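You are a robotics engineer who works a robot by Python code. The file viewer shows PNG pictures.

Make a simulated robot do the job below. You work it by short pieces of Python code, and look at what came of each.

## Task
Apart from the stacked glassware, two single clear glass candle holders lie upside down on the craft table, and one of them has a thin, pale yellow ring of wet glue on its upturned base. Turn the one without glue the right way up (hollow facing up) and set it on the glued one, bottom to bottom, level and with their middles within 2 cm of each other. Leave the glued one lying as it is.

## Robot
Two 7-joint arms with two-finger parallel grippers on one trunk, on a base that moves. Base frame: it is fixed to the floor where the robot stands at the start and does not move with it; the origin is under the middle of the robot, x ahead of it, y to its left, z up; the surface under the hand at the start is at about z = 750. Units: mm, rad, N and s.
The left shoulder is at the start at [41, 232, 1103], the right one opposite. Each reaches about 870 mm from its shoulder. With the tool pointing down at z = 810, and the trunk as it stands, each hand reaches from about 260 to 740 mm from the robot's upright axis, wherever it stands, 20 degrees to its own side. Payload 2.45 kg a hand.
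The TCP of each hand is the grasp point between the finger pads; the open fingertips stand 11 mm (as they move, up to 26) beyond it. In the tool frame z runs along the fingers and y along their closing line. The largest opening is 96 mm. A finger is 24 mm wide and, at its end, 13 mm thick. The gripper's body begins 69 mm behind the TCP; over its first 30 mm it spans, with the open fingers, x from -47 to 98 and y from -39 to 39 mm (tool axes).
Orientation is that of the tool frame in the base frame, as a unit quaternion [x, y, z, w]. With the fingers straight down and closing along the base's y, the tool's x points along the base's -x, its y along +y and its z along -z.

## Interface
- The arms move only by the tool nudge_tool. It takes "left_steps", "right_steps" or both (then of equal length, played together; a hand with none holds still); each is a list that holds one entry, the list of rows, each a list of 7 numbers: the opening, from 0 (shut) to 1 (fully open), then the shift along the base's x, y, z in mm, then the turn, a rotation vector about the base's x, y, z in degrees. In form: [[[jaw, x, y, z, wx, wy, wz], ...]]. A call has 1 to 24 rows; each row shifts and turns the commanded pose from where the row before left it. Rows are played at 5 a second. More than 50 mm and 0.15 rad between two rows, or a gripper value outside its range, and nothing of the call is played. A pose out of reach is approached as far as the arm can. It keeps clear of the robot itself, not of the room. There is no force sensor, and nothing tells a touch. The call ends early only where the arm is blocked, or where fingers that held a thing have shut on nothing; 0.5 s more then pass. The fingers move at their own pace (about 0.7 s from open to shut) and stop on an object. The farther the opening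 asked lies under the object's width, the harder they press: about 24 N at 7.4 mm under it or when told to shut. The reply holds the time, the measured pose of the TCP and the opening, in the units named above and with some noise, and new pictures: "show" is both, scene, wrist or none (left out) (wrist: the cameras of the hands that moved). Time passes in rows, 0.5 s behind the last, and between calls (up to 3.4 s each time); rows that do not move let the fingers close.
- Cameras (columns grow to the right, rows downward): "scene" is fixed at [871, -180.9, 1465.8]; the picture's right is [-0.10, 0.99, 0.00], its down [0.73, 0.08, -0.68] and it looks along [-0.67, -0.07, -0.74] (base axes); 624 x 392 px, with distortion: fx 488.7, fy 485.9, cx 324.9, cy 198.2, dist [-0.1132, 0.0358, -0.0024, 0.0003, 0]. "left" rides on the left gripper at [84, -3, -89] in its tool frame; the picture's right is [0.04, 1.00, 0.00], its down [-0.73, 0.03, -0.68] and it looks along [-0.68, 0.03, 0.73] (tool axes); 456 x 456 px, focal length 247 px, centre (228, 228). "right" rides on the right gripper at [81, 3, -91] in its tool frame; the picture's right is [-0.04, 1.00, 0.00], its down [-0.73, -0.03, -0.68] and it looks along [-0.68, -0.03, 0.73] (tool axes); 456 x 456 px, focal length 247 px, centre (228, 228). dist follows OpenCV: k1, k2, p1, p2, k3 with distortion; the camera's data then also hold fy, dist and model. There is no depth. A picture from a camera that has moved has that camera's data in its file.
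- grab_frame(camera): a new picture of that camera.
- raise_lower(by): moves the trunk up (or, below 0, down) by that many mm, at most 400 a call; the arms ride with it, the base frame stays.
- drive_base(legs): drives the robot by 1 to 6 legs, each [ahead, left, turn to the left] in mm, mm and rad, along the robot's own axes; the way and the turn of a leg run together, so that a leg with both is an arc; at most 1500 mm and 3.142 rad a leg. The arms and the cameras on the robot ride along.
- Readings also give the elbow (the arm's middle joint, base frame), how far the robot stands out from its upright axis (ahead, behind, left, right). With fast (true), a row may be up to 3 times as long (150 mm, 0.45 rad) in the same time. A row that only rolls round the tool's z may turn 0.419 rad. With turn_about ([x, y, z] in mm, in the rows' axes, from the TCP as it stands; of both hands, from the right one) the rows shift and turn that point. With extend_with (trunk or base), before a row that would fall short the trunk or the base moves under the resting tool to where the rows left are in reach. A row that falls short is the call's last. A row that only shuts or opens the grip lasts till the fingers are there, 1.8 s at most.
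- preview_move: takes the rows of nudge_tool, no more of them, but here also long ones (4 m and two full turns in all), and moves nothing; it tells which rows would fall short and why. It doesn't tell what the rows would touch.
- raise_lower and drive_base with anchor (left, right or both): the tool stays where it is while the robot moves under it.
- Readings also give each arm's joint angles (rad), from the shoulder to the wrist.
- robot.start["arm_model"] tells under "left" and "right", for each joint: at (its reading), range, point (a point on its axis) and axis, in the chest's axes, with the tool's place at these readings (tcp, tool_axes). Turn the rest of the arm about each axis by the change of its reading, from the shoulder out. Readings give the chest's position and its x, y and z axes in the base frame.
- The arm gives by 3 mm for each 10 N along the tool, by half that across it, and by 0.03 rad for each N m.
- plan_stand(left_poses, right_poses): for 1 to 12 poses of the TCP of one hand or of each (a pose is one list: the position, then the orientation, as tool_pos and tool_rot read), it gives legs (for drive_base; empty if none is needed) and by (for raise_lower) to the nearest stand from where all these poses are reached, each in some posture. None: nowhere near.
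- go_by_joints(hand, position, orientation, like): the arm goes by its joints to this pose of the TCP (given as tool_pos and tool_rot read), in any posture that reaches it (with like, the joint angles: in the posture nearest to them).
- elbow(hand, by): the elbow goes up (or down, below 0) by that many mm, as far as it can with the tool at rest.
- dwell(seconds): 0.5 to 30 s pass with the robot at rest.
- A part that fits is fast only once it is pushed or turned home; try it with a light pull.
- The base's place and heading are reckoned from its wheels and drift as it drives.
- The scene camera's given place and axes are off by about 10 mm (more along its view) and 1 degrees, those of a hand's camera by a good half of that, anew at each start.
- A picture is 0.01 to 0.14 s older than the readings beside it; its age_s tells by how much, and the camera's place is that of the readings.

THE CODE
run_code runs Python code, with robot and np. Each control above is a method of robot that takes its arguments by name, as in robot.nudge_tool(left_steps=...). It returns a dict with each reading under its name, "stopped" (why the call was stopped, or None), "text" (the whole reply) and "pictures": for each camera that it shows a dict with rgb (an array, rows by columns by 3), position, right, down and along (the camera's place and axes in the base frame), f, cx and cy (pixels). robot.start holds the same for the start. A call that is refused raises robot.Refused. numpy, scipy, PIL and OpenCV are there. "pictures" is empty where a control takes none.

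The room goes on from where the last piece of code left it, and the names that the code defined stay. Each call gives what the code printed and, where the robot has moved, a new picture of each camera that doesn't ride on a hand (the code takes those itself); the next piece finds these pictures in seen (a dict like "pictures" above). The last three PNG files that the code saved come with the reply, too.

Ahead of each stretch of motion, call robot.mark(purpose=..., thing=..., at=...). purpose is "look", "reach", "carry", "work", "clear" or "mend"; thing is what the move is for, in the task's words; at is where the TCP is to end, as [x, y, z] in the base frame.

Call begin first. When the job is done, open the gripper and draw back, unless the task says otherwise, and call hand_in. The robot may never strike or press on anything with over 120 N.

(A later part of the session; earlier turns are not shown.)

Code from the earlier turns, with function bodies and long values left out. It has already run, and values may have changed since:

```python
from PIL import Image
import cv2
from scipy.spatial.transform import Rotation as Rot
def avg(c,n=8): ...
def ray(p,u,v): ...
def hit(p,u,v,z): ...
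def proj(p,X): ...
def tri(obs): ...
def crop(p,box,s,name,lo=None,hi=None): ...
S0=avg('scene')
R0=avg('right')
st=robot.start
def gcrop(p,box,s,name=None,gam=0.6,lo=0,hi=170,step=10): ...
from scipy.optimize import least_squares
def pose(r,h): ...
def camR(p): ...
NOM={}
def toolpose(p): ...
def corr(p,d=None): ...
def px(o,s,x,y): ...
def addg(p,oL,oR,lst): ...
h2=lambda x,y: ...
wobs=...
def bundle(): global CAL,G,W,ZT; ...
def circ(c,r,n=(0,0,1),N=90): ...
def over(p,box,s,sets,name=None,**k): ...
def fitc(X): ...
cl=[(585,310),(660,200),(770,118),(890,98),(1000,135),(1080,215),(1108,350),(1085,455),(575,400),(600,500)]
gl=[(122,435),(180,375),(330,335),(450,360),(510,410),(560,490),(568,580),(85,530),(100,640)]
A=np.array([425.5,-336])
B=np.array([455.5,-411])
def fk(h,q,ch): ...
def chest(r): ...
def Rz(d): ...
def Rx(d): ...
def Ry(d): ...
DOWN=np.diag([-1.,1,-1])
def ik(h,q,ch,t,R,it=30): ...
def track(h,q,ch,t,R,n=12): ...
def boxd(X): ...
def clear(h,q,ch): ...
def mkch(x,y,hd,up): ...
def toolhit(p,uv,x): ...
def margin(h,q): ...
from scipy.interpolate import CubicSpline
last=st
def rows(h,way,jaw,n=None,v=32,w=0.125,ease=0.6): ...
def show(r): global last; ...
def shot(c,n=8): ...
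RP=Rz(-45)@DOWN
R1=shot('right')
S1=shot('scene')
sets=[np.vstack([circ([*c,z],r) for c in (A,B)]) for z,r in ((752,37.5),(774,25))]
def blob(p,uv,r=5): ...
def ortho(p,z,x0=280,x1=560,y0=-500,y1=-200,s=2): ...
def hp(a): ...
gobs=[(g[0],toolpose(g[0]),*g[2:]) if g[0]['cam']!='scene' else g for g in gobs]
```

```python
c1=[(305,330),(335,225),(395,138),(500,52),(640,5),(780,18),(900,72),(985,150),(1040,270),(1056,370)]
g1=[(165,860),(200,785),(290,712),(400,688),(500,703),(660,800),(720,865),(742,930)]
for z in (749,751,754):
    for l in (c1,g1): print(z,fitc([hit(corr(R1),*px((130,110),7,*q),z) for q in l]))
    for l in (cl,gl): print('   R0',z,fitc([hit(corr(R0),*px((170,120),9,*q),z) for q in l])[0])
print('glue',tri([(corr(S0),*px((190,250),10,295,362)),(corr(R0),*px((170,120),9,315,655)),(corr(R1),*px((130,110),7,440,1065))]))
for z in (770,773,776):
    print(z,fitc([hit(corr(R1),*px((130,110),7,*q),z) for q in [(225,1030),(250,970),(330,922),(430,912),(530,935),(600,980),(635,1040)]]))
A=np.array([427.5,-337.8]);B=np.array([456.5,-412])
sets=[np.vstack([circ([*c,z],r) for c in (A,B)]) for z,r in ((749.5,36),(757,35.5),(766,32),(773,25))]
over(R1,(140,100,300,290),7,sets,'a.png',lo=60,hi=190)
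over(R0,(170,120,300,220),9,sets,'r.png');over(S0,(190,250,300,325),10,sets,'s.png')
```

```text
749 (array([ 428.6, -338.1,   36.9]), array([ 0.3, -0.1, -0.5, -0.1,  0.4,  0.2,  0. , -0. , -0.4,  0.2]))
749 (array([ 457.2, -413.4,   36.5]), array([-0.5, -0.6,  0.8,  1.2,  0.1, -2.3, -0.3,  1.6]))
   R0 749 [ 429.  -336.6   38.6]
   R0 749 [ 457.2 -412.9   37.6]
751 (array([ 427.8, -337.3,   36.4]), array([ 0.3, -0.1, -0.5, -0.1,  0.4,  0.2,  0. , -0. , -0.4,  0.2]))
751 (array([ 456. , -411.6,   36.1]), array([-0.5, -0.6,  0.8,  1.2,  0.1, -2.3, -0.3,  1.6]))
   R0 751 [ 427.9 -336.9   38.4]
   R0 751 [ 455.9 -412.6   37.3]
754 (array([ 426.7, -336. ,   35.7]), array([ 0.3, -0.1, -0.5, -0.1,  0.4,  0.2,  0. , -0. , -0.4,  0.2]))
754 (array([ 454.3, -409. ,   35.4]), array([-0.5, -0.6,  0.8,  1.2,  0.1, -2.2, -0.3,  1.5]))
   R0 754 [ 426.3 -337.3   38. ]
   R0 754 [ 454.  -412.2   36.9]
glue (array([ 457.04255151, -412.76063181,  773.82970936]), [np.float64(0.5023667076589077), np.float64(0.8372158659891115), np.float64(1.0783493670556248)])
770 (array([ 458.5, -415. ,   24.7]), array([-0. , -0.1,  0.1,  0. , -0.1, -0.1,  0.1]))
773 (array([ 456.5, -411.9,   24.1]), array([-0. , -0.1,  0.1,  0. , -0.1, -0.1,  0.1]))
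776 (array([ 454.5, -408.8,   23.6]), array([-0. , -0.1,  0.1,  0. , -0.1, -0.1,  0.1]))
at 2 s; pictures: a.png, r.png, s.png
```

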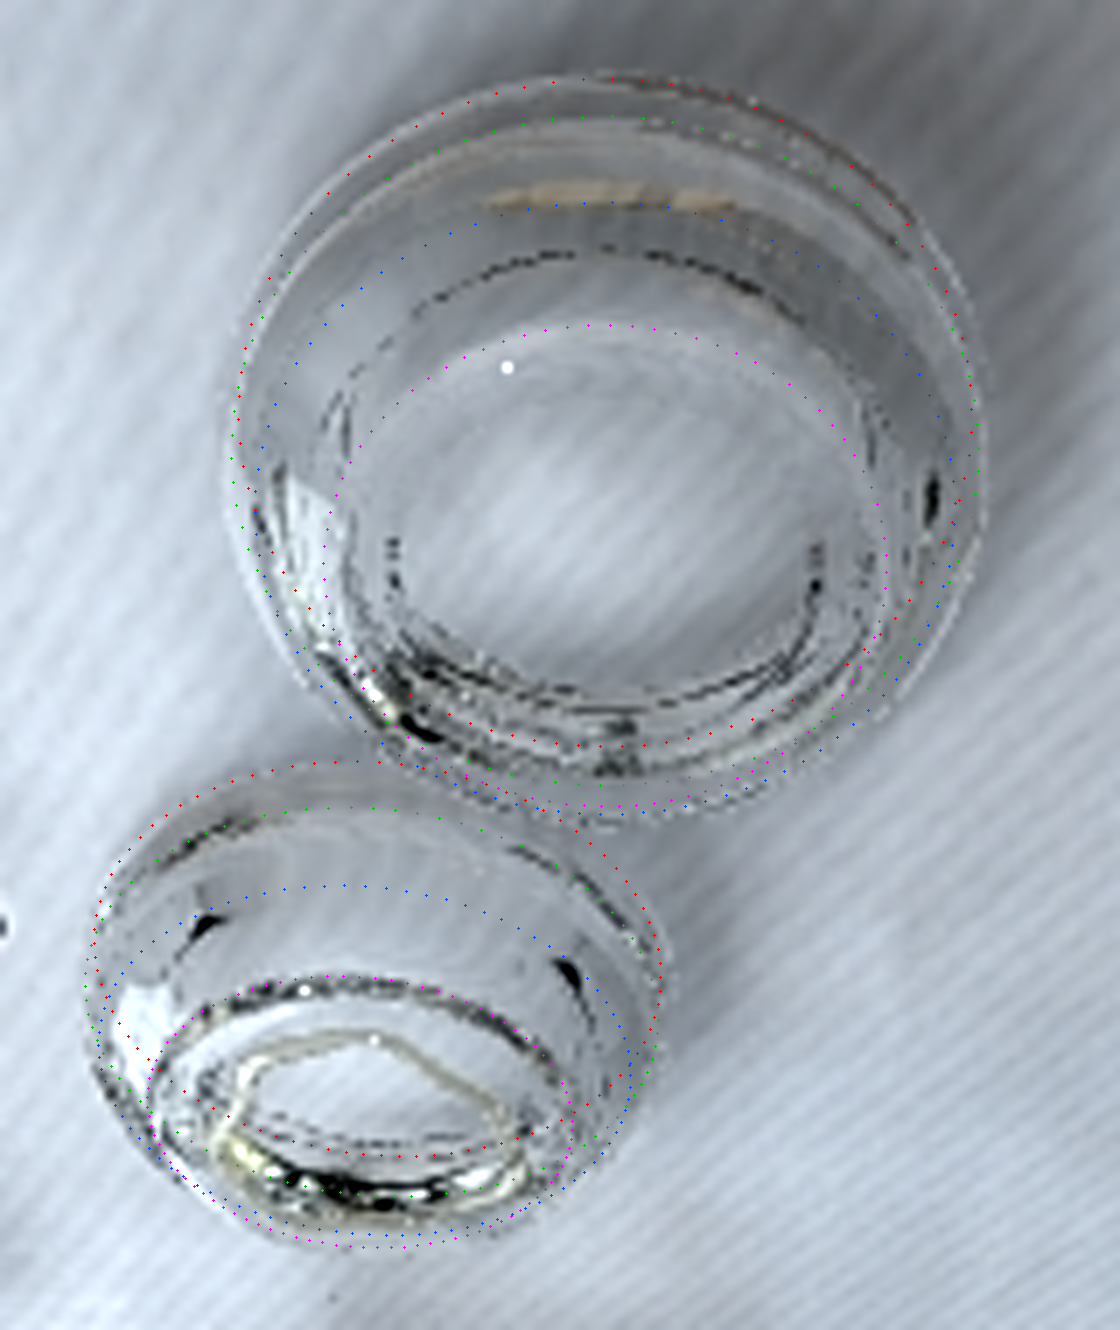

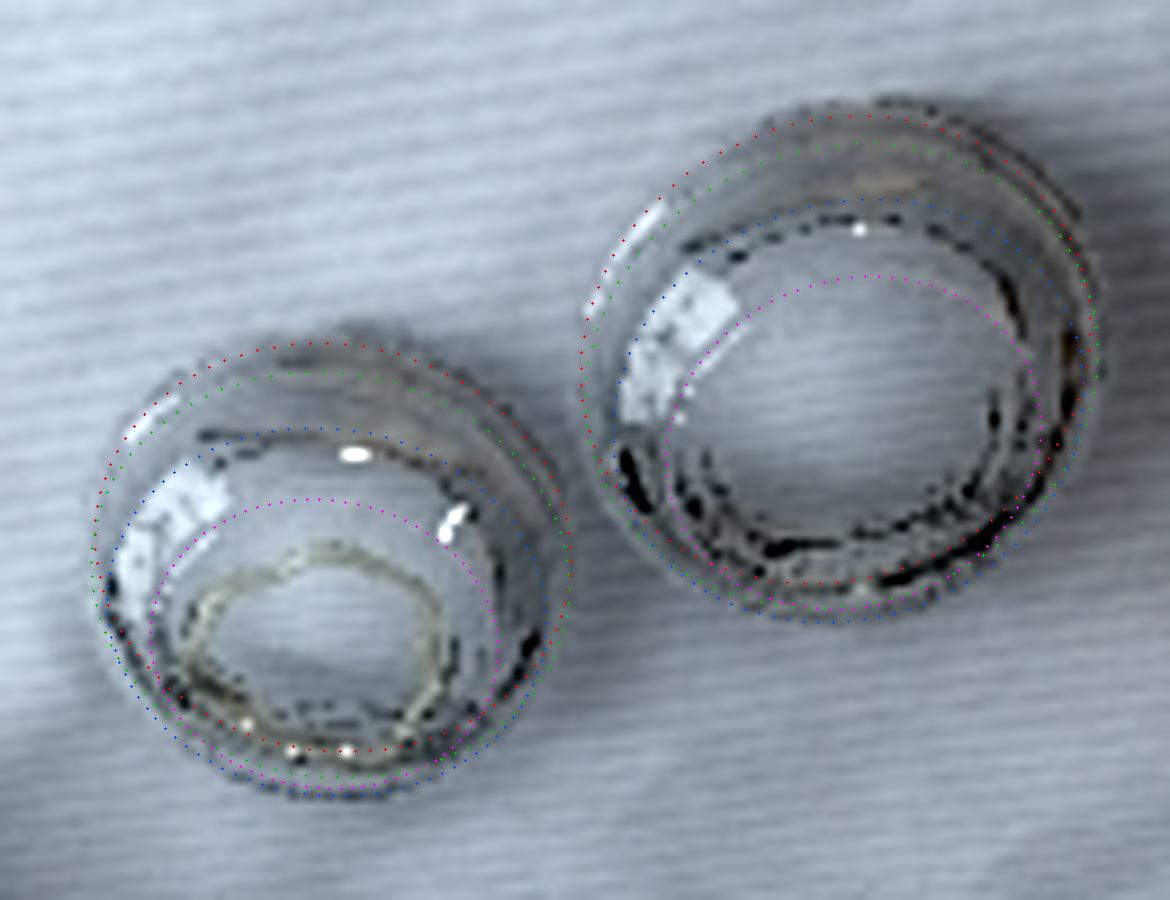

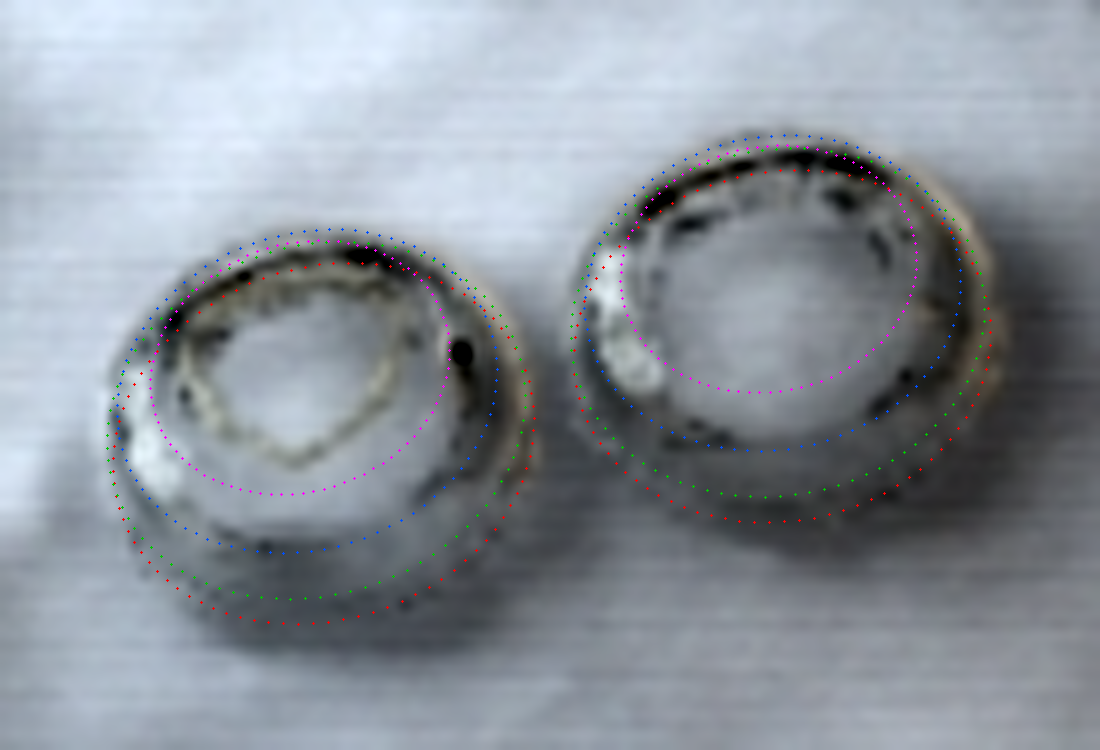

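```python
robot.mark(purpose='reach',thing='candle holder without glue',at=[428,-337,771])
r=robot.nudge_tool(right_steps=[[[1,1.2,0,-13,0,0,0],[1,1.2,0,-16,0,0,0],[.95,.2,0,-10,0,0,0],[.88,0,0,-4.6,0,0,0],[.78,0,0,0,0,0,0],[.64,0,0,0,0,0,0]]],show='wrist')
show(r)
p=r['pictures']['right'];t,R=pose(r,'right');print(R.T@(p['position']-t),R.T@camR(p))
R2=shot('right');print(toolpose(R2)[0])
sets=[np.vstack([circ([*c,z],r) for c in (A,B)]) for z,r in ((749.5,36.5),(757,36),(766,32),(773,25))]
over(R2,(60,100,400,400),4,sets,'a.png',lo=0,hi=190)
```

```text
None
t: 4.7
left_tool_pos: [452.7, -25.1, 1003.8]
left_tool_rot: [0.0, 1.0, 0.001, 0.0]
left_opening: 96.0
left_joint angles: [1.689, 0.209, -1.271, 1.656, -1.531, 1.871, -1.686]
left_elbow: [381.7, 270.2, 1117.6]
right_tool_pos: [428.0, -336.7, 771.4]
right_tool_rot: [0.383, 0.924, -0.001, 0.0]
right_opening: 75.9
right_joint angles: [0.714, 1.059, -0.756, 1.981, -1.984, 1.663, -1.637]
right_elbow: [164.4, -521.4, 965.3]
right joints allow a turn about the tool's z of: [4.887, -1.396]
trunk travel left (down, up): [-272.0, 295.0]
robot x, y, heading: [-2.6, -2.8, 0.002]
stands out: [499.0, 276.0, 338.0, 604.0]
chest position: [26.7, -2.6, 1104.2]
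chest axes: [[0.9944, 0.0002, -0.1056], [0.0, 1.0, 0.0022], [0.1056, -0.0022, 0.9944]]
[ 81.67322128   1.20745812 -90.16494314] [[-0.04050682 -0.73437236 -0.67753703]
 [ 0.99917459 -0.03184572 -0.02521894]
 [-0.00305656 -0.67799932  0.73505617]]
[ 426.46160452 -337.09660272  770.43454391]
at 5 s; pictures: scene, a.png
```

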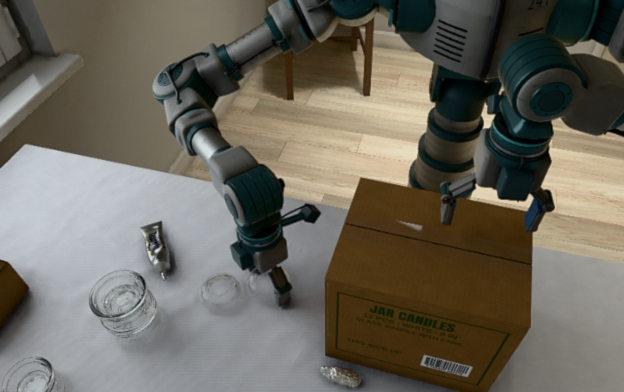

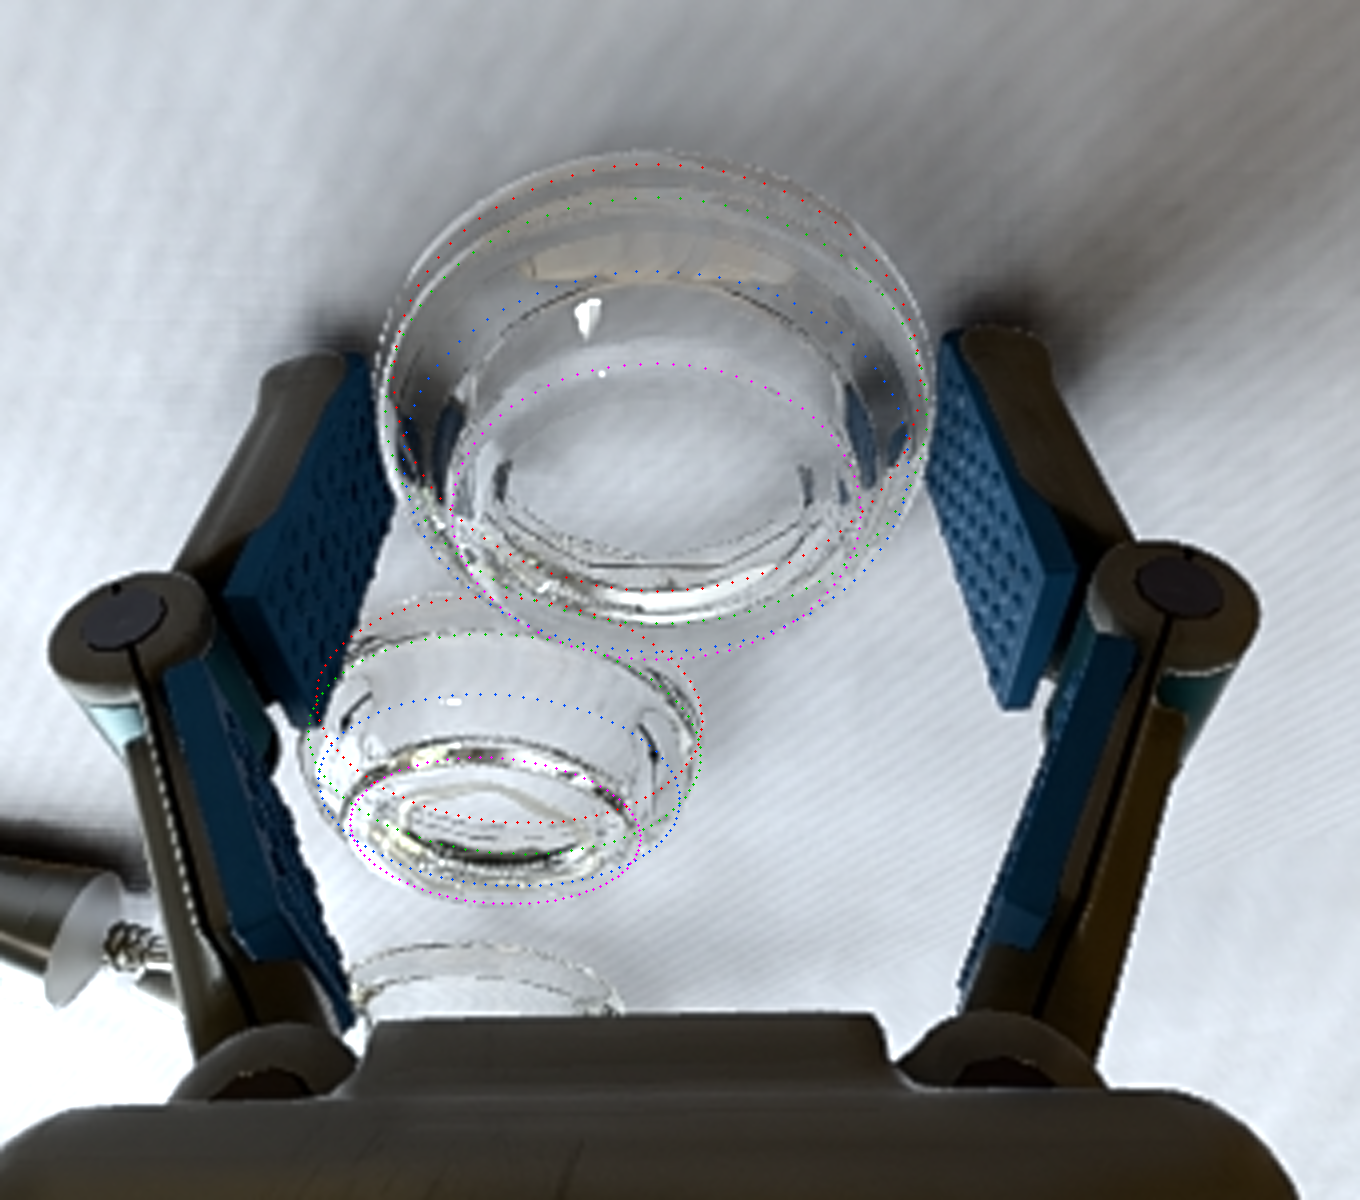

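```python
robot.mark(purpose='carry',thing='candle holder without glue',at=[440,-150,1130])
show(robot.nudge_tool(right_steps=[[[.64,0,.3,5,0,0,0],[.64,0,1,12,0,0,0],[.64,0,1.5,20,0,0,0],[.64,0,1,25,0,0,0],[.64,0,0,25,0,0,0],[.64,0,0,13,0,0,0]]]))
R3=shot('right')
Image.fromarray(np.hstack([crop(p,(120,110,330,310),4,None,0,190) for p in (R2,R3)])).save('a.png')
```

```text
stopped in row 6 (right hand): the held thing left the tool; the commanded pose is now the measured one
t: 6.3
left_tool_pos: [452.6, -25.2, 1003.8]
left_tool_rot: [0.0, 1.0, 0.001, 0.0]
left_opening: 96.0
left_joint angles: [1.688, 0.209, -1.272, 1.656, -1.531, 1.871, -1.686]
left_elbow: [381.7, 270.2, 1117.6]
right_tool_pos: [427.1, -332.0, 870.4]
right_tool_rot: [0.383, 0.924, 0.0, -0.001]
right_opening: 61.0
right_joint angles: [0.976, 1.114, -0.801, 2.054, -1.777, 1.813, -1.557]
right_elbow: [185.0, -533.1, 1012.9]
right joints allow a turn about the tool's z of: [4.538, -1.396]
trunk travel left (down, up): [-273.0, 294.0]
robot x, y, heading: [-2.6, -2.8, 0.002]
stands out: [499.0, 276.0, 338.0, 613.0]
chest position: [24.5, -1.3, 1105.7]
chest axes: [[0.9945, 0.0002, -0.1048], [0.0, 1.0, 0.0022], [0.1048, -0.0022, 0.9945]]
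stopped in row 6 (right hand): the held thing left the tool; the commanded pose is now the measured one
at 6 s; pictures: scene, a.png
```

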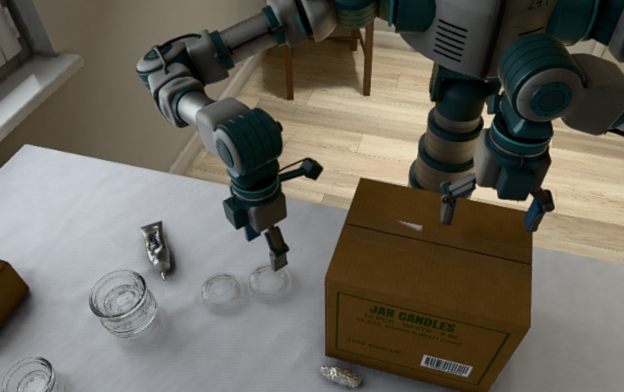

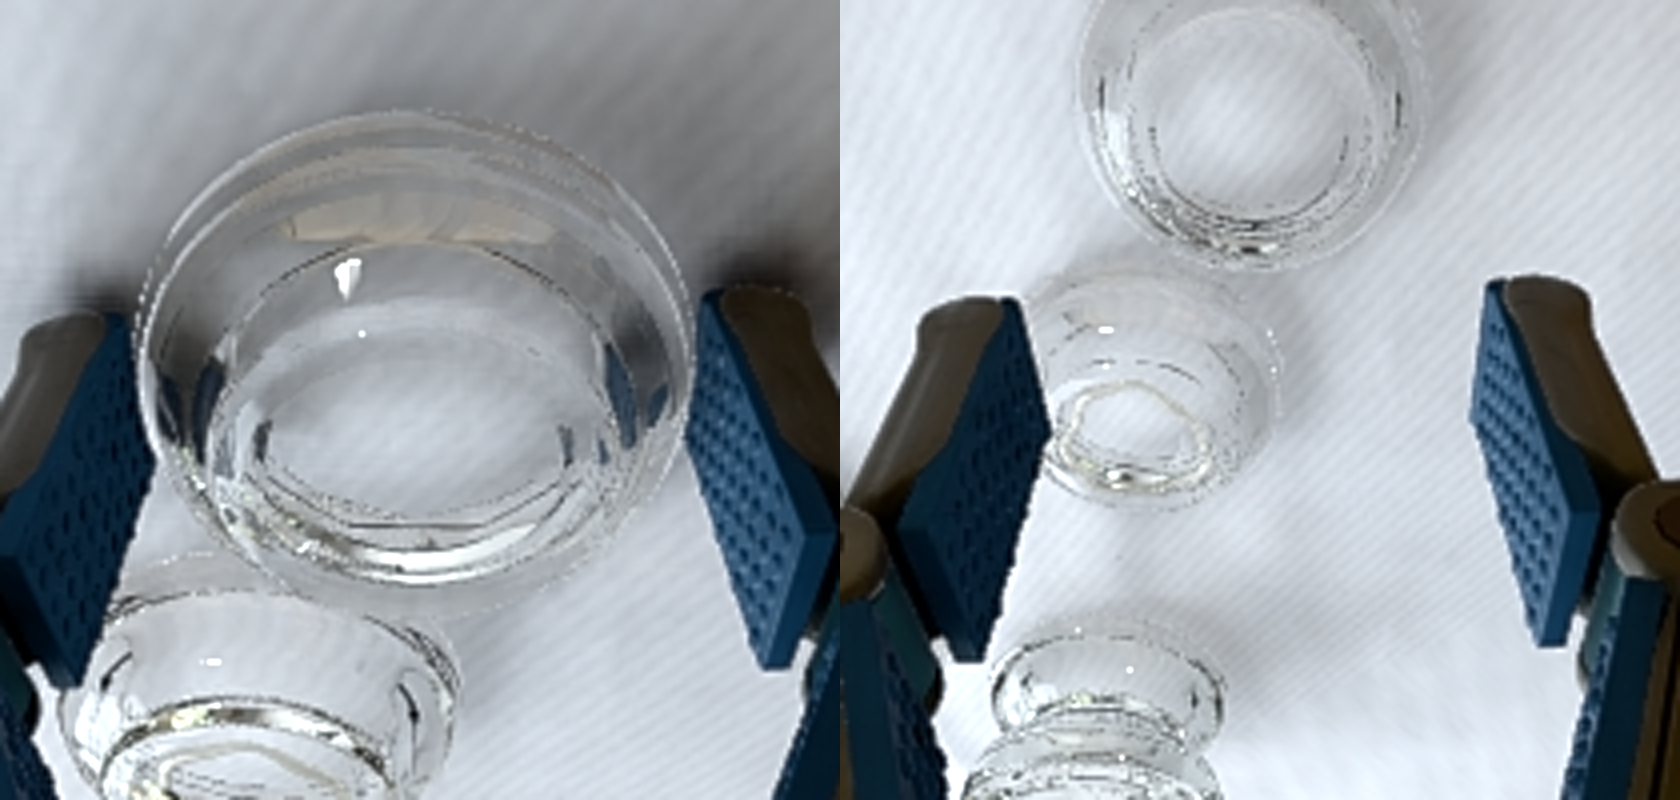

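```python
S3=shot('scene')
Image.fromarray(np.hstack([gcrop(R2,(105,165,180,290),10,hi=190),gcrop(R2,(270,165,345,290),10,hi=190)])).save('a.png')
Image.fromarray(np.hstack([crop(p,(190,240,300,325),7,None,60,190) for p in (S0,S3)])).save('b.png')
Image.fromarray(np.hstack([hp(ortho(p,ZT)) for p in (R1,R2,R3)])).save('c.png')
X2=hit(corr(R1),425.58,106.32,ZT)
for p in (R2,R3):
    for X in (W['spot'],X2,W['spot3']):
        q=proj(corr(p),X)[0]
        try:print(q,blob(p,q,7))
        except Exception as e:print(q)
```

```text
[ 35.04489463 165.01924441] (np.float64(30.873907739608338), np.float64(161.60361471147013), np.float32(40.690094))
[479.51027118 133.62974186]
[182.15378447 323.46388581] (np.float64(183.91923494749784), np.float64(314.73908912999065), np.float32(26.66175))
[103.29671493 106.47492921] (np.float64(102.26971761869001), np.float64(105.25923744958669), np.float32(35.342117))
[375.96780896  85.32474379] (np.float64(376.34305917042974), np.float64(83.56859190603436), np.float32(25.923637))
[190.08956729 249.09860172] (np.float64(189.66772320829435), np.float64(249.13492877044894), np.float32(5.4675446))
at 6 s; pictures: a.png, b.png, c.png
```

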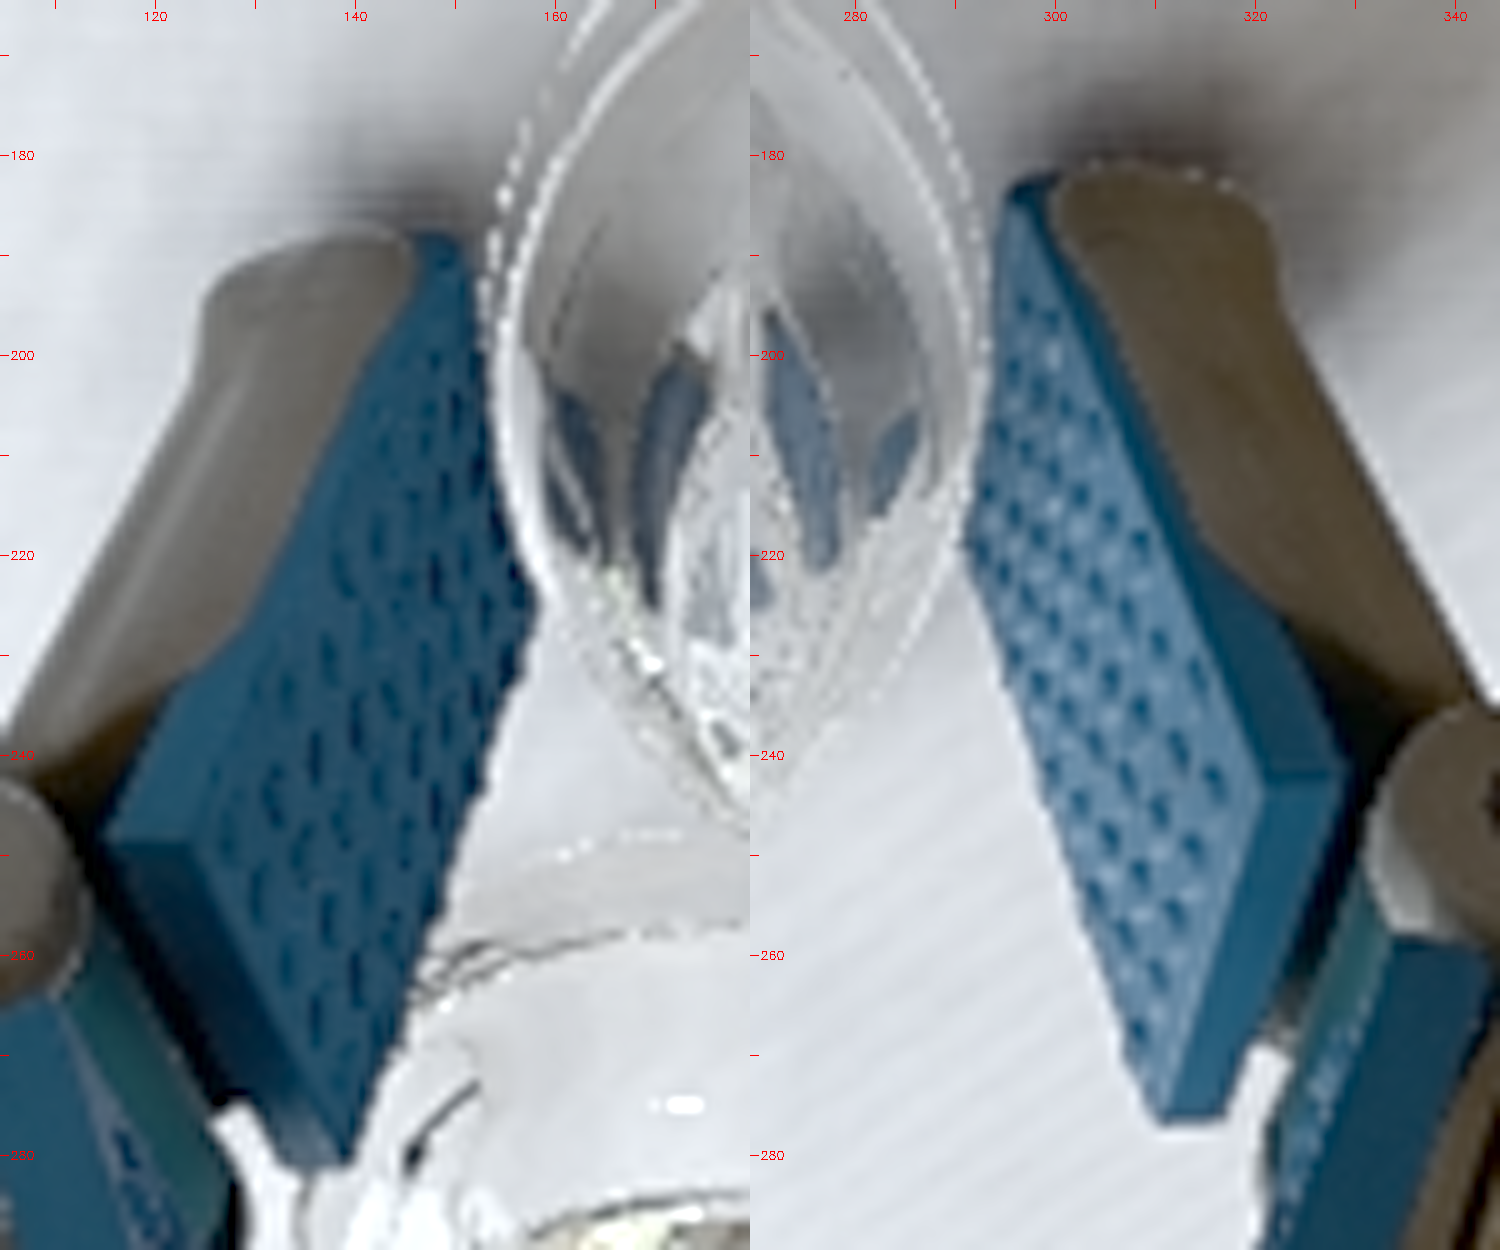

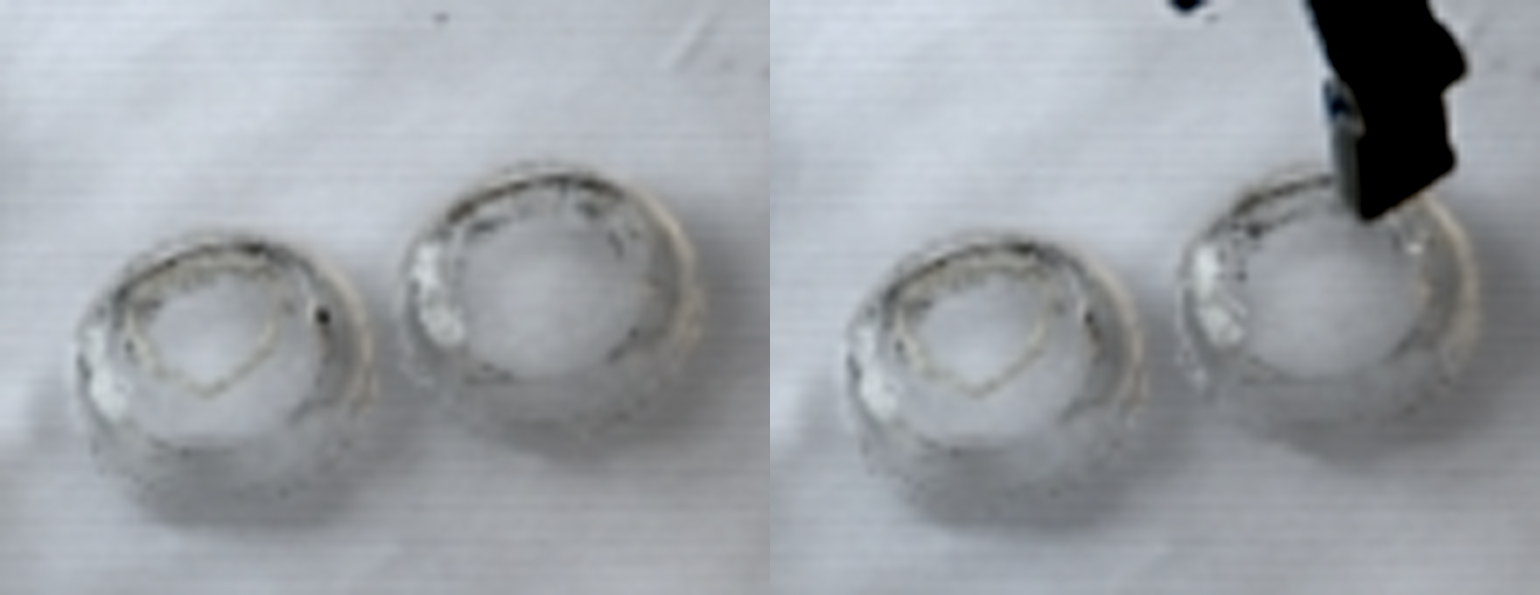

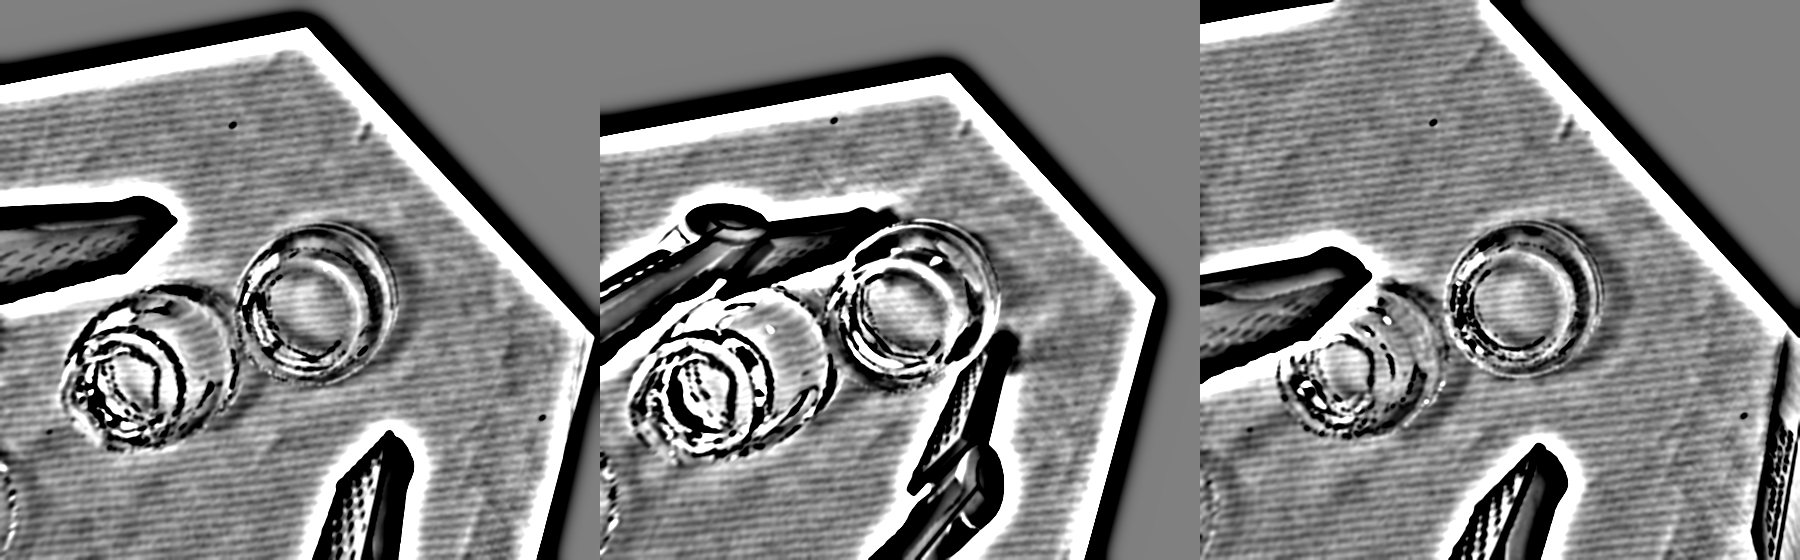

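```python
for o,off,l in (((105,165),0,[(462,236,12.15),(541,603,-12.15),(190,842,11.33),(352,1166,-11.33)]),((270,165),750,[(1003,186,12.15),(961,542,-12.15),(1266,780,11.33),(1155,1124,-11.33)])):
    for x,y,X in l:print(toolhit(R2,px(o,10,x-off,y),X).round(1))
print('pins',toolhit(R2,px((60,100),4,122,620),12.66).round(1),toolhit(R2,px((60,100),4,1180,586),12.66).round(1))
print('free 61')
for x,y,X in [(1018,299,12.15),(1051,437,-12.15),(983,661,-11.33),(1487,281,12.15),(1469,417,-12.15),(1573,511,11.33),(1537,646,-11.33)]:print(toolhit(R3,px((120,110),4,x-840,y),X).round(1))
print('free 96')
for g in gobs[:8]:print(g[2],toolhit(R0,g[5],G[g[2]][0]*g[3]).round(1))
# bundle with per-picture pose noise
obs={'s1':[(0,222.34,85.8),(1,77.12,129.92),(2,30.87,161.6),(3,102.27,105.26)],'s2':[(1,425.58,106.32),(3,376.34,83.57)],'s3':[(0,167.47,205.83),(1,187.24,284.89),(3,189.67,249.13)],
 'g':[(0,*px((170,120),9,340,553)),(1,*px((130,110),7,430,968)),(2,*px((60,100),4,487,786)),(3,*px((120,110),4,1128-840,388))]}
obs['g']=obs['g'][1:]
pics=[R0,R1,R2,R3];names=list(obs)
def f(x):
    dc=x[:6];r=[dc/[.4,.8,.9,.3,.18,.11]]
    D=x[6:30].reshape(4,6);r.append((D/[.6,.6,.6,.2,.2,.2]).ravel());zt=x[30];Wp=x[31:].reshape(-1,3)
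    for n,X in zip(names,Wp):
        if n[0]=='s':r.append([(X[2]-zt)/.2])
        for i,u,v in obs[n]:r.append((proj(corr(pics[i],CAL['right']+dc+D[i]),X)[0]-[u,v])/(.25 if n[0]=='s' else 1))
    return np.concatenate(r)
s=least_squares(f,np.r_[np.zeros(30),748,W['spot'],X2,W['spot3'],445,-400,774]);print(s.x[:30].reshape(5,6).round(2),s.x[30:].round(1),np.sqrt(np.linalg.inv(s.jac.T@s.jac)[30,30]))
for i in range(4):print(toolpose(pics[i])[0],toolpose(corr(pics[i],s.x[6+6*i:12+6*i]))[0])
gcrop(seen['scene'] if False else S3,(220,200,330,310),10,'b.png')
```

```text
[ 12.2 -37.6  18.9]
[-12.2 -38.7  16.9]
[ 11.3 -39.4 -22.9]
[-11.3 -39.3 -22.8]
[12.2 37.5 18.6]
[-12.2  38.5  18.5]
[ 11.3  39.7 -22.8]
[-11.3  39.5 -23.1]
pins [ 12.7 -51.  -26.7] [ 12.7  51.  -26.4]
free 61
[ 12.2 -31.1  22.1]
[-12.2 -31.5  22. ]
[-11.3 -32.7 -19.5]
[12.2 31.1 22.2]
[-12.2  31.2  23.3]
[ 11.3  33.2 -19.6]
[-11.3  32.8 -19.5]
free 96
tip [ 12.2 -48.5  10.7]
tip [12.2 48.2 10.9]
tip [-12.2 -48.7  11.7]
tip [-12.2  48.1  10.8]
base [ 11.3 -49.4 -31.4]
base [ 11.3  50.  -30.6]
base [-11.3 -49.8 -30.9]
base [-11.3  49.8 -31.1]
[[-0.03 -0.02 -0.03  0.13 -0.05 -0.01]
 [-0.06  0.01  0.12  0.02 -0.13  0.14]
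 [-0.23 -0.49 -0.8   0.1  -0.07 -0.12]
 [ 0.25  0.24  0.51 -0.09  0.14  0.01]
 [-0.03  0.22  0.16  0.03 -0.   -0.05]] [ 746.8  340.4 -384.5  746.7  487.9 -228.   746.8  495.3 -476.   746.8  446.2 -400.4  772.1] 1.6879149683047208
[ 356.51783236 -382.11783236  949.23236434] [ 356.56803793 -382.4544231   949.13346908]
[ 425.19179485 -337.37816587  814.4198905 ] [ 424.17993991 -336.86635993  814.52996324]
[ 426.46160452 -337.09660272  770.43454391] [ 427.31556049 -337.21616639  770.35669215]
[ 426.60959539 -332.41687715  869.61192647] [ 426.7359954  -332.61007345  869.60001352]
at 6 s; pictures: b.png
```

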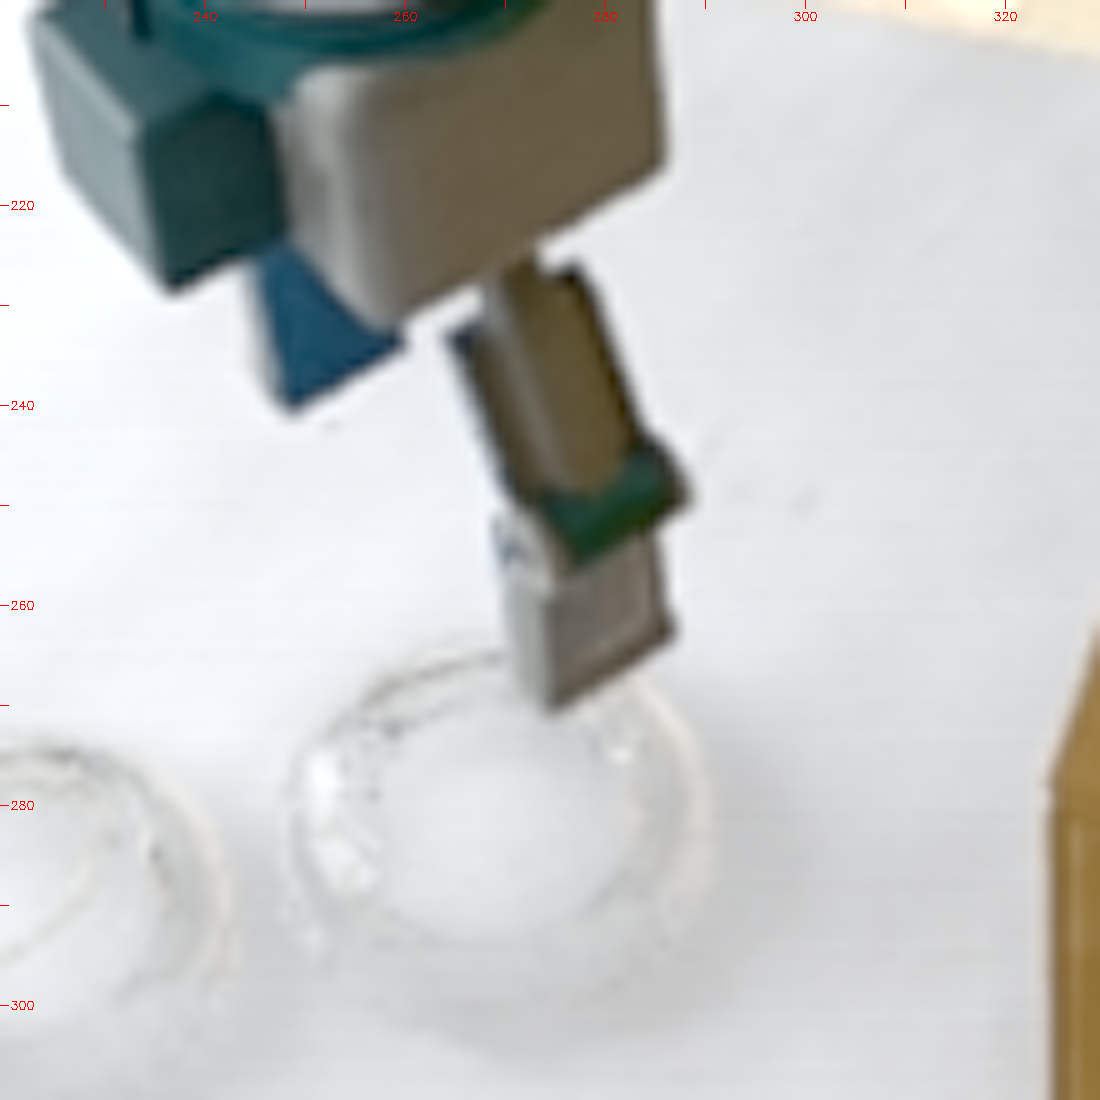

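```python
gcrop(R2,(145,130,305,275),9,'a.png',gam=1,lo=40,hi=190)
gcrop(R3,(160,85,280,245),8,'b.png',gam=1,lo=90,hi=200)
```

```text
at 6 s; pictures: a.png, b.png
```

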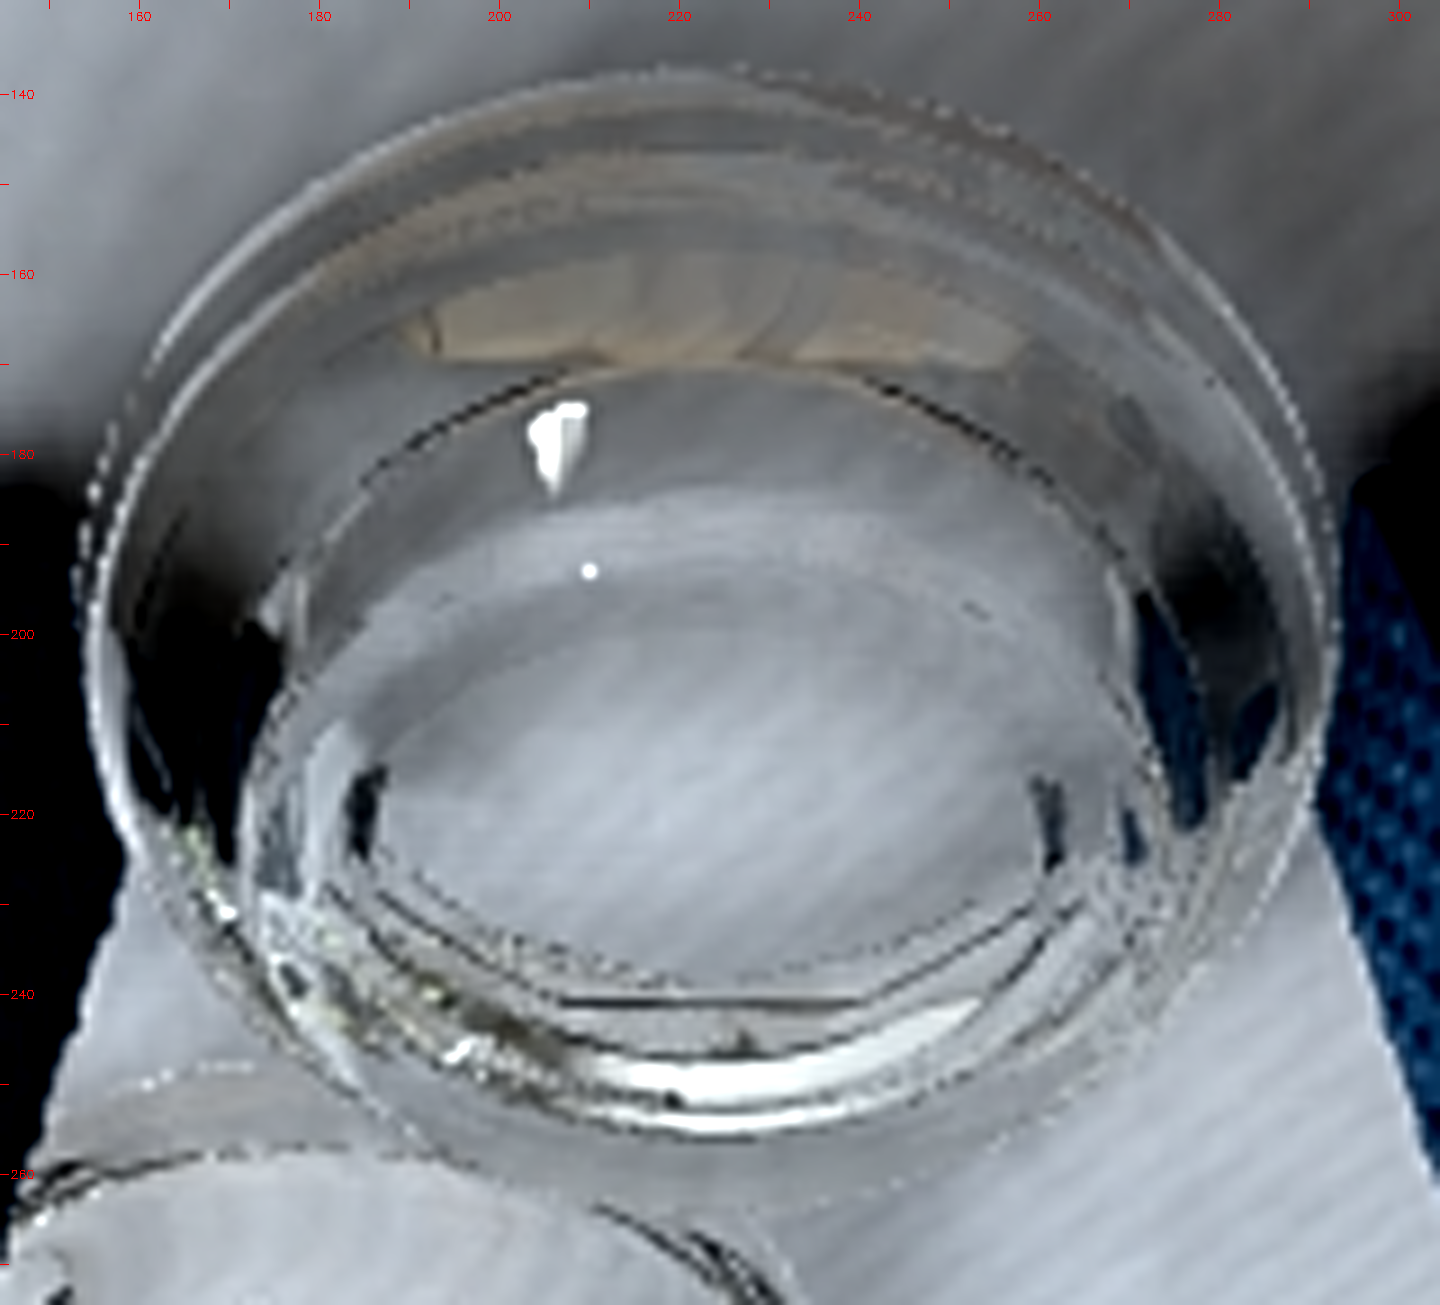

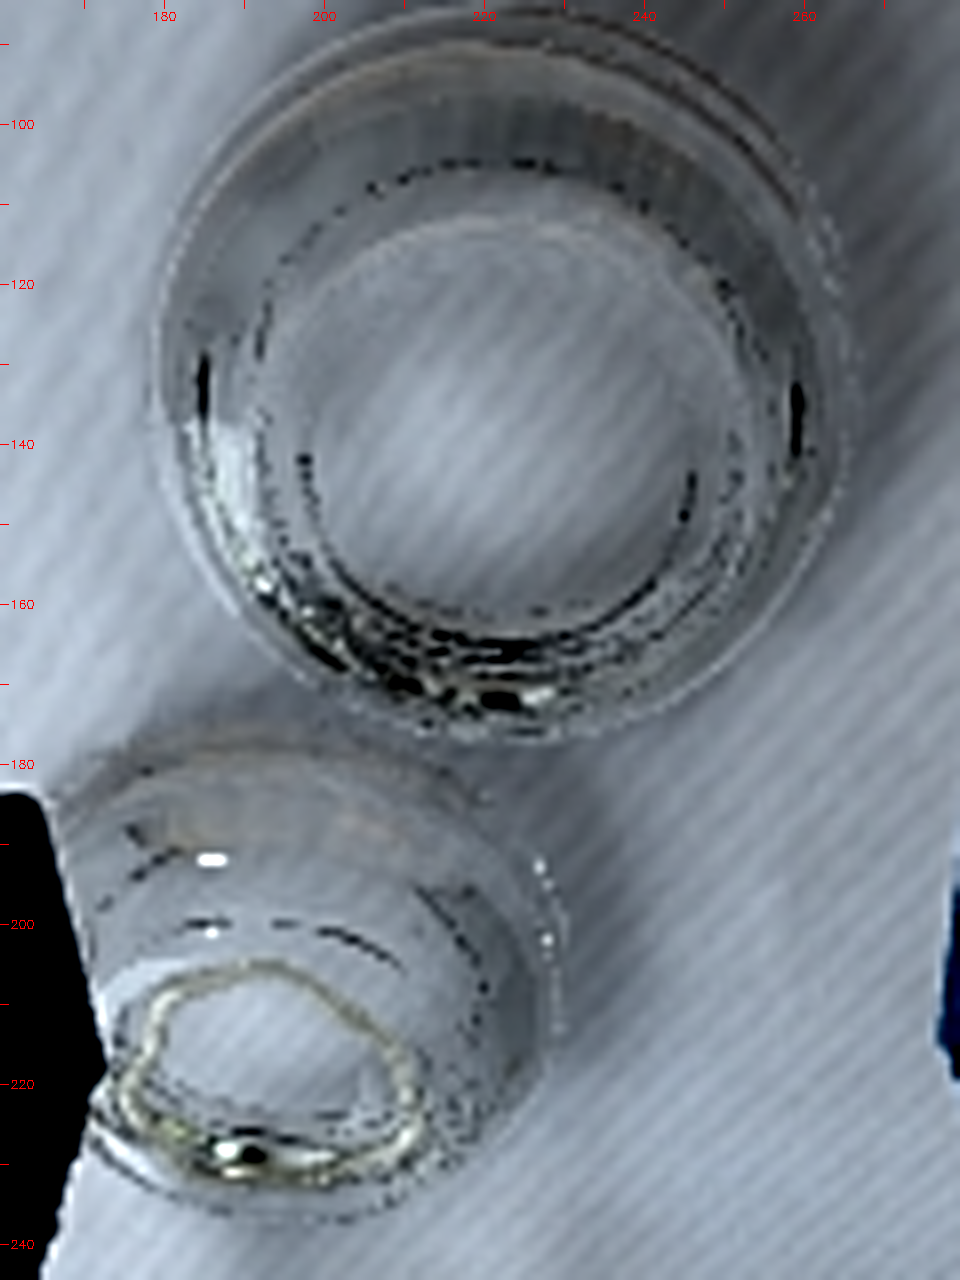

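```python
c2=[(76,580),(92,490),(150,365),(250,238),(400,130),(550,82),(680,66),(850,85),(1000,130),(1160,228),(1270,375),(1322,490),(1338,580)]
c3=[(158,330),(175,230),(230,140),(320,58),(430,15),(540,6),(650,40),(740,105),(800,185),(845,290)]
s2=[(86,680),(100,770),(135,860),(200,945),(300,1060),(400,1135),(500,1178),(700,1212),(860,1195),(1000,1145),(1150,1025),(1250,915),(1312,800),(1335,700)]
sets=[(R0,(170,120),9,cl),(R1,(130,110),7,c1),(R2,(145,130),9,c2),(R3,(160,85),8,c3)]
for z in (743,745,747,749,751):
    print(z,[fitc([hit(corr(p,CAL['right']+s.x[:6]+s.x[6+6*i:12+6*i]),*px(o,k,*q),z) for q in l])[0] for i,(p,o,k,l) in enumerate(sets)])
# profile bound from the silhouette in the grip picture
q=corr(R2,CAL['right']+s.x[:6]+s.x[18:24])
for zr in (745,747):
    c=fitc([hit(q,*px((145,130),9,*w),zr) for w in c2])[0]
    print(zr,[(z-zr,round(float(min(np.linalg.norm(hit(q,*px((145,130),9,*w),z)[:2]-c[:2]) for w in s2+c2)),1)) for z in range(zr,zr+29,2)])
```

```text
743 [array([ 431.4, -336.8,   39.4]), array([ 429.2, -339.9,   38.3]), array([ 431.5, -342. ,   40.7]), array([ 428. , -337.4,   38. ])]
745 [array([ 430.3, -337. ,   39.1]), array([ 428.5, -339.1,   37.8]), array([ 430.4, -340.8,   40. ]), array([ 427.5, -336.8,   37.7])]
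747 [array([ 429.3, -337.3,   38.8]), array([ 427.7, -338.3,   37.3]), array([ 429.4, -339.7,   39.3]), array([ 427. , -336.2,   37.3])]
749 [array([ 428.2, -337.6,   38.6]), array([ 427. , -337.4,   36.8]), array([ 428.4, -338.5,   38.6]), array([ 426.5, -335.5,   37. ])]
751 [array([ 427.1, -337.8,   38.3]), array([ 426.2, -336.6,   36.4]), array([ 427.4, -337.4,   37.9]), array([ 426. , -334.9,   36.6])]
745 [(0, 39.4), (2, 39.6), (4, 39.3), (6, 38.7), (8, 38.2), (10, 37.1), (12, 35.7), (14, 34.4), (16, 33.0), (18, 31.5), (20, 30.1), (22, 28.3), (24, 25.7), (26, 23.2), (28, 20.7)]
747 [(0, 38.8), (2, 39.0), (4, 38.6), (6, 38.0), (8, 37.5), (10, 36.3), (12, 34.9), (14, 33.6), (16, 32.2), (18, 30.8), (20, 29.3), (22, 27.2), (24, 24.7), (26, 22.2), (28, 19.7)]
at 6 s; pictures: none, as the robot has not moved
```

```python
robot.mark(purpose='mend',thing='candle holder without glue',at=[428,-336,766])
r=robot.nudge_tool(right_steps=[[[.95,.2,-1,-12,0,0,0],[.95,.3,-1.5,-25,0,0,0],[.95,.3,-1.5,-28,0,0,0],[.95,0,0,-22,0,0,0],[.95,0,0,-12,0,0,0],[.9,0,0,-5.2,0,0,0],[.8,0,0,0,0,0,0],[.6,0,0,0,0,0,0]]])
show(r)
R4=shot('right');print(toolpose(R4)[0]);print(blob(R4,(25,166),8))
Image.fromarray(np.vstack([gcrop(p,(105,125,345,285),5,None,hi=190) for p in (R2,R4)])).save('a.png')
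```

```text
stopped in row 7 (right hand): the held thing left the tool; the commanded pose is now the measured one
t: 9.1
left_tool_pos: [452.7, -25.2, 1003.8]
left_tool_rot: [0.0, 1.0, 0.001, 0.0]
left_opening: 96.0
left_joint angles: [1.688, 0.208, -1.272, 1.656, -1.531, 1.871, -1.686]
left_elbow: [381.7, 270.2, 1117.6]
right_tool_pos: [426.7, -335.4, 768.0]
right_tool_rot: [0.382, 0.924, 0.0, -0.001]
right_opening: 75.7
right_joint angles: [0.808, 1.094, -0.89, 1.974, -1.95, 1.599, -1.614]
right_elbow: [172.0, -527.9, 981.8]
right joints allow a turn about the tool's z of: [4.887, -1.396]
trunk travel left (down, up): [-273.0, 294.0]
robot x, y, heading: [-2.7, -2.8, 0.002]
stands out: [499.0, 276.0, 338.0, 608.0]
chest position: [24.4, -1.2, 1105.6]
chest axes: [[0.9945, 0.0003, -0.105], [0.0, 1.0, 0.0022], [0.105, -0.0022, 0.9945]]
stopped in row 7 (right hand): the held thing left the tool; the commanded pose is now the measured one
[ 428.56124859 -334.03069064  768.53093683]
(np.float64(25.958265475612766), np.float64(165.1114064506578), np.float32(40.62423))
at 9 s; pictures: scene, a.png
```

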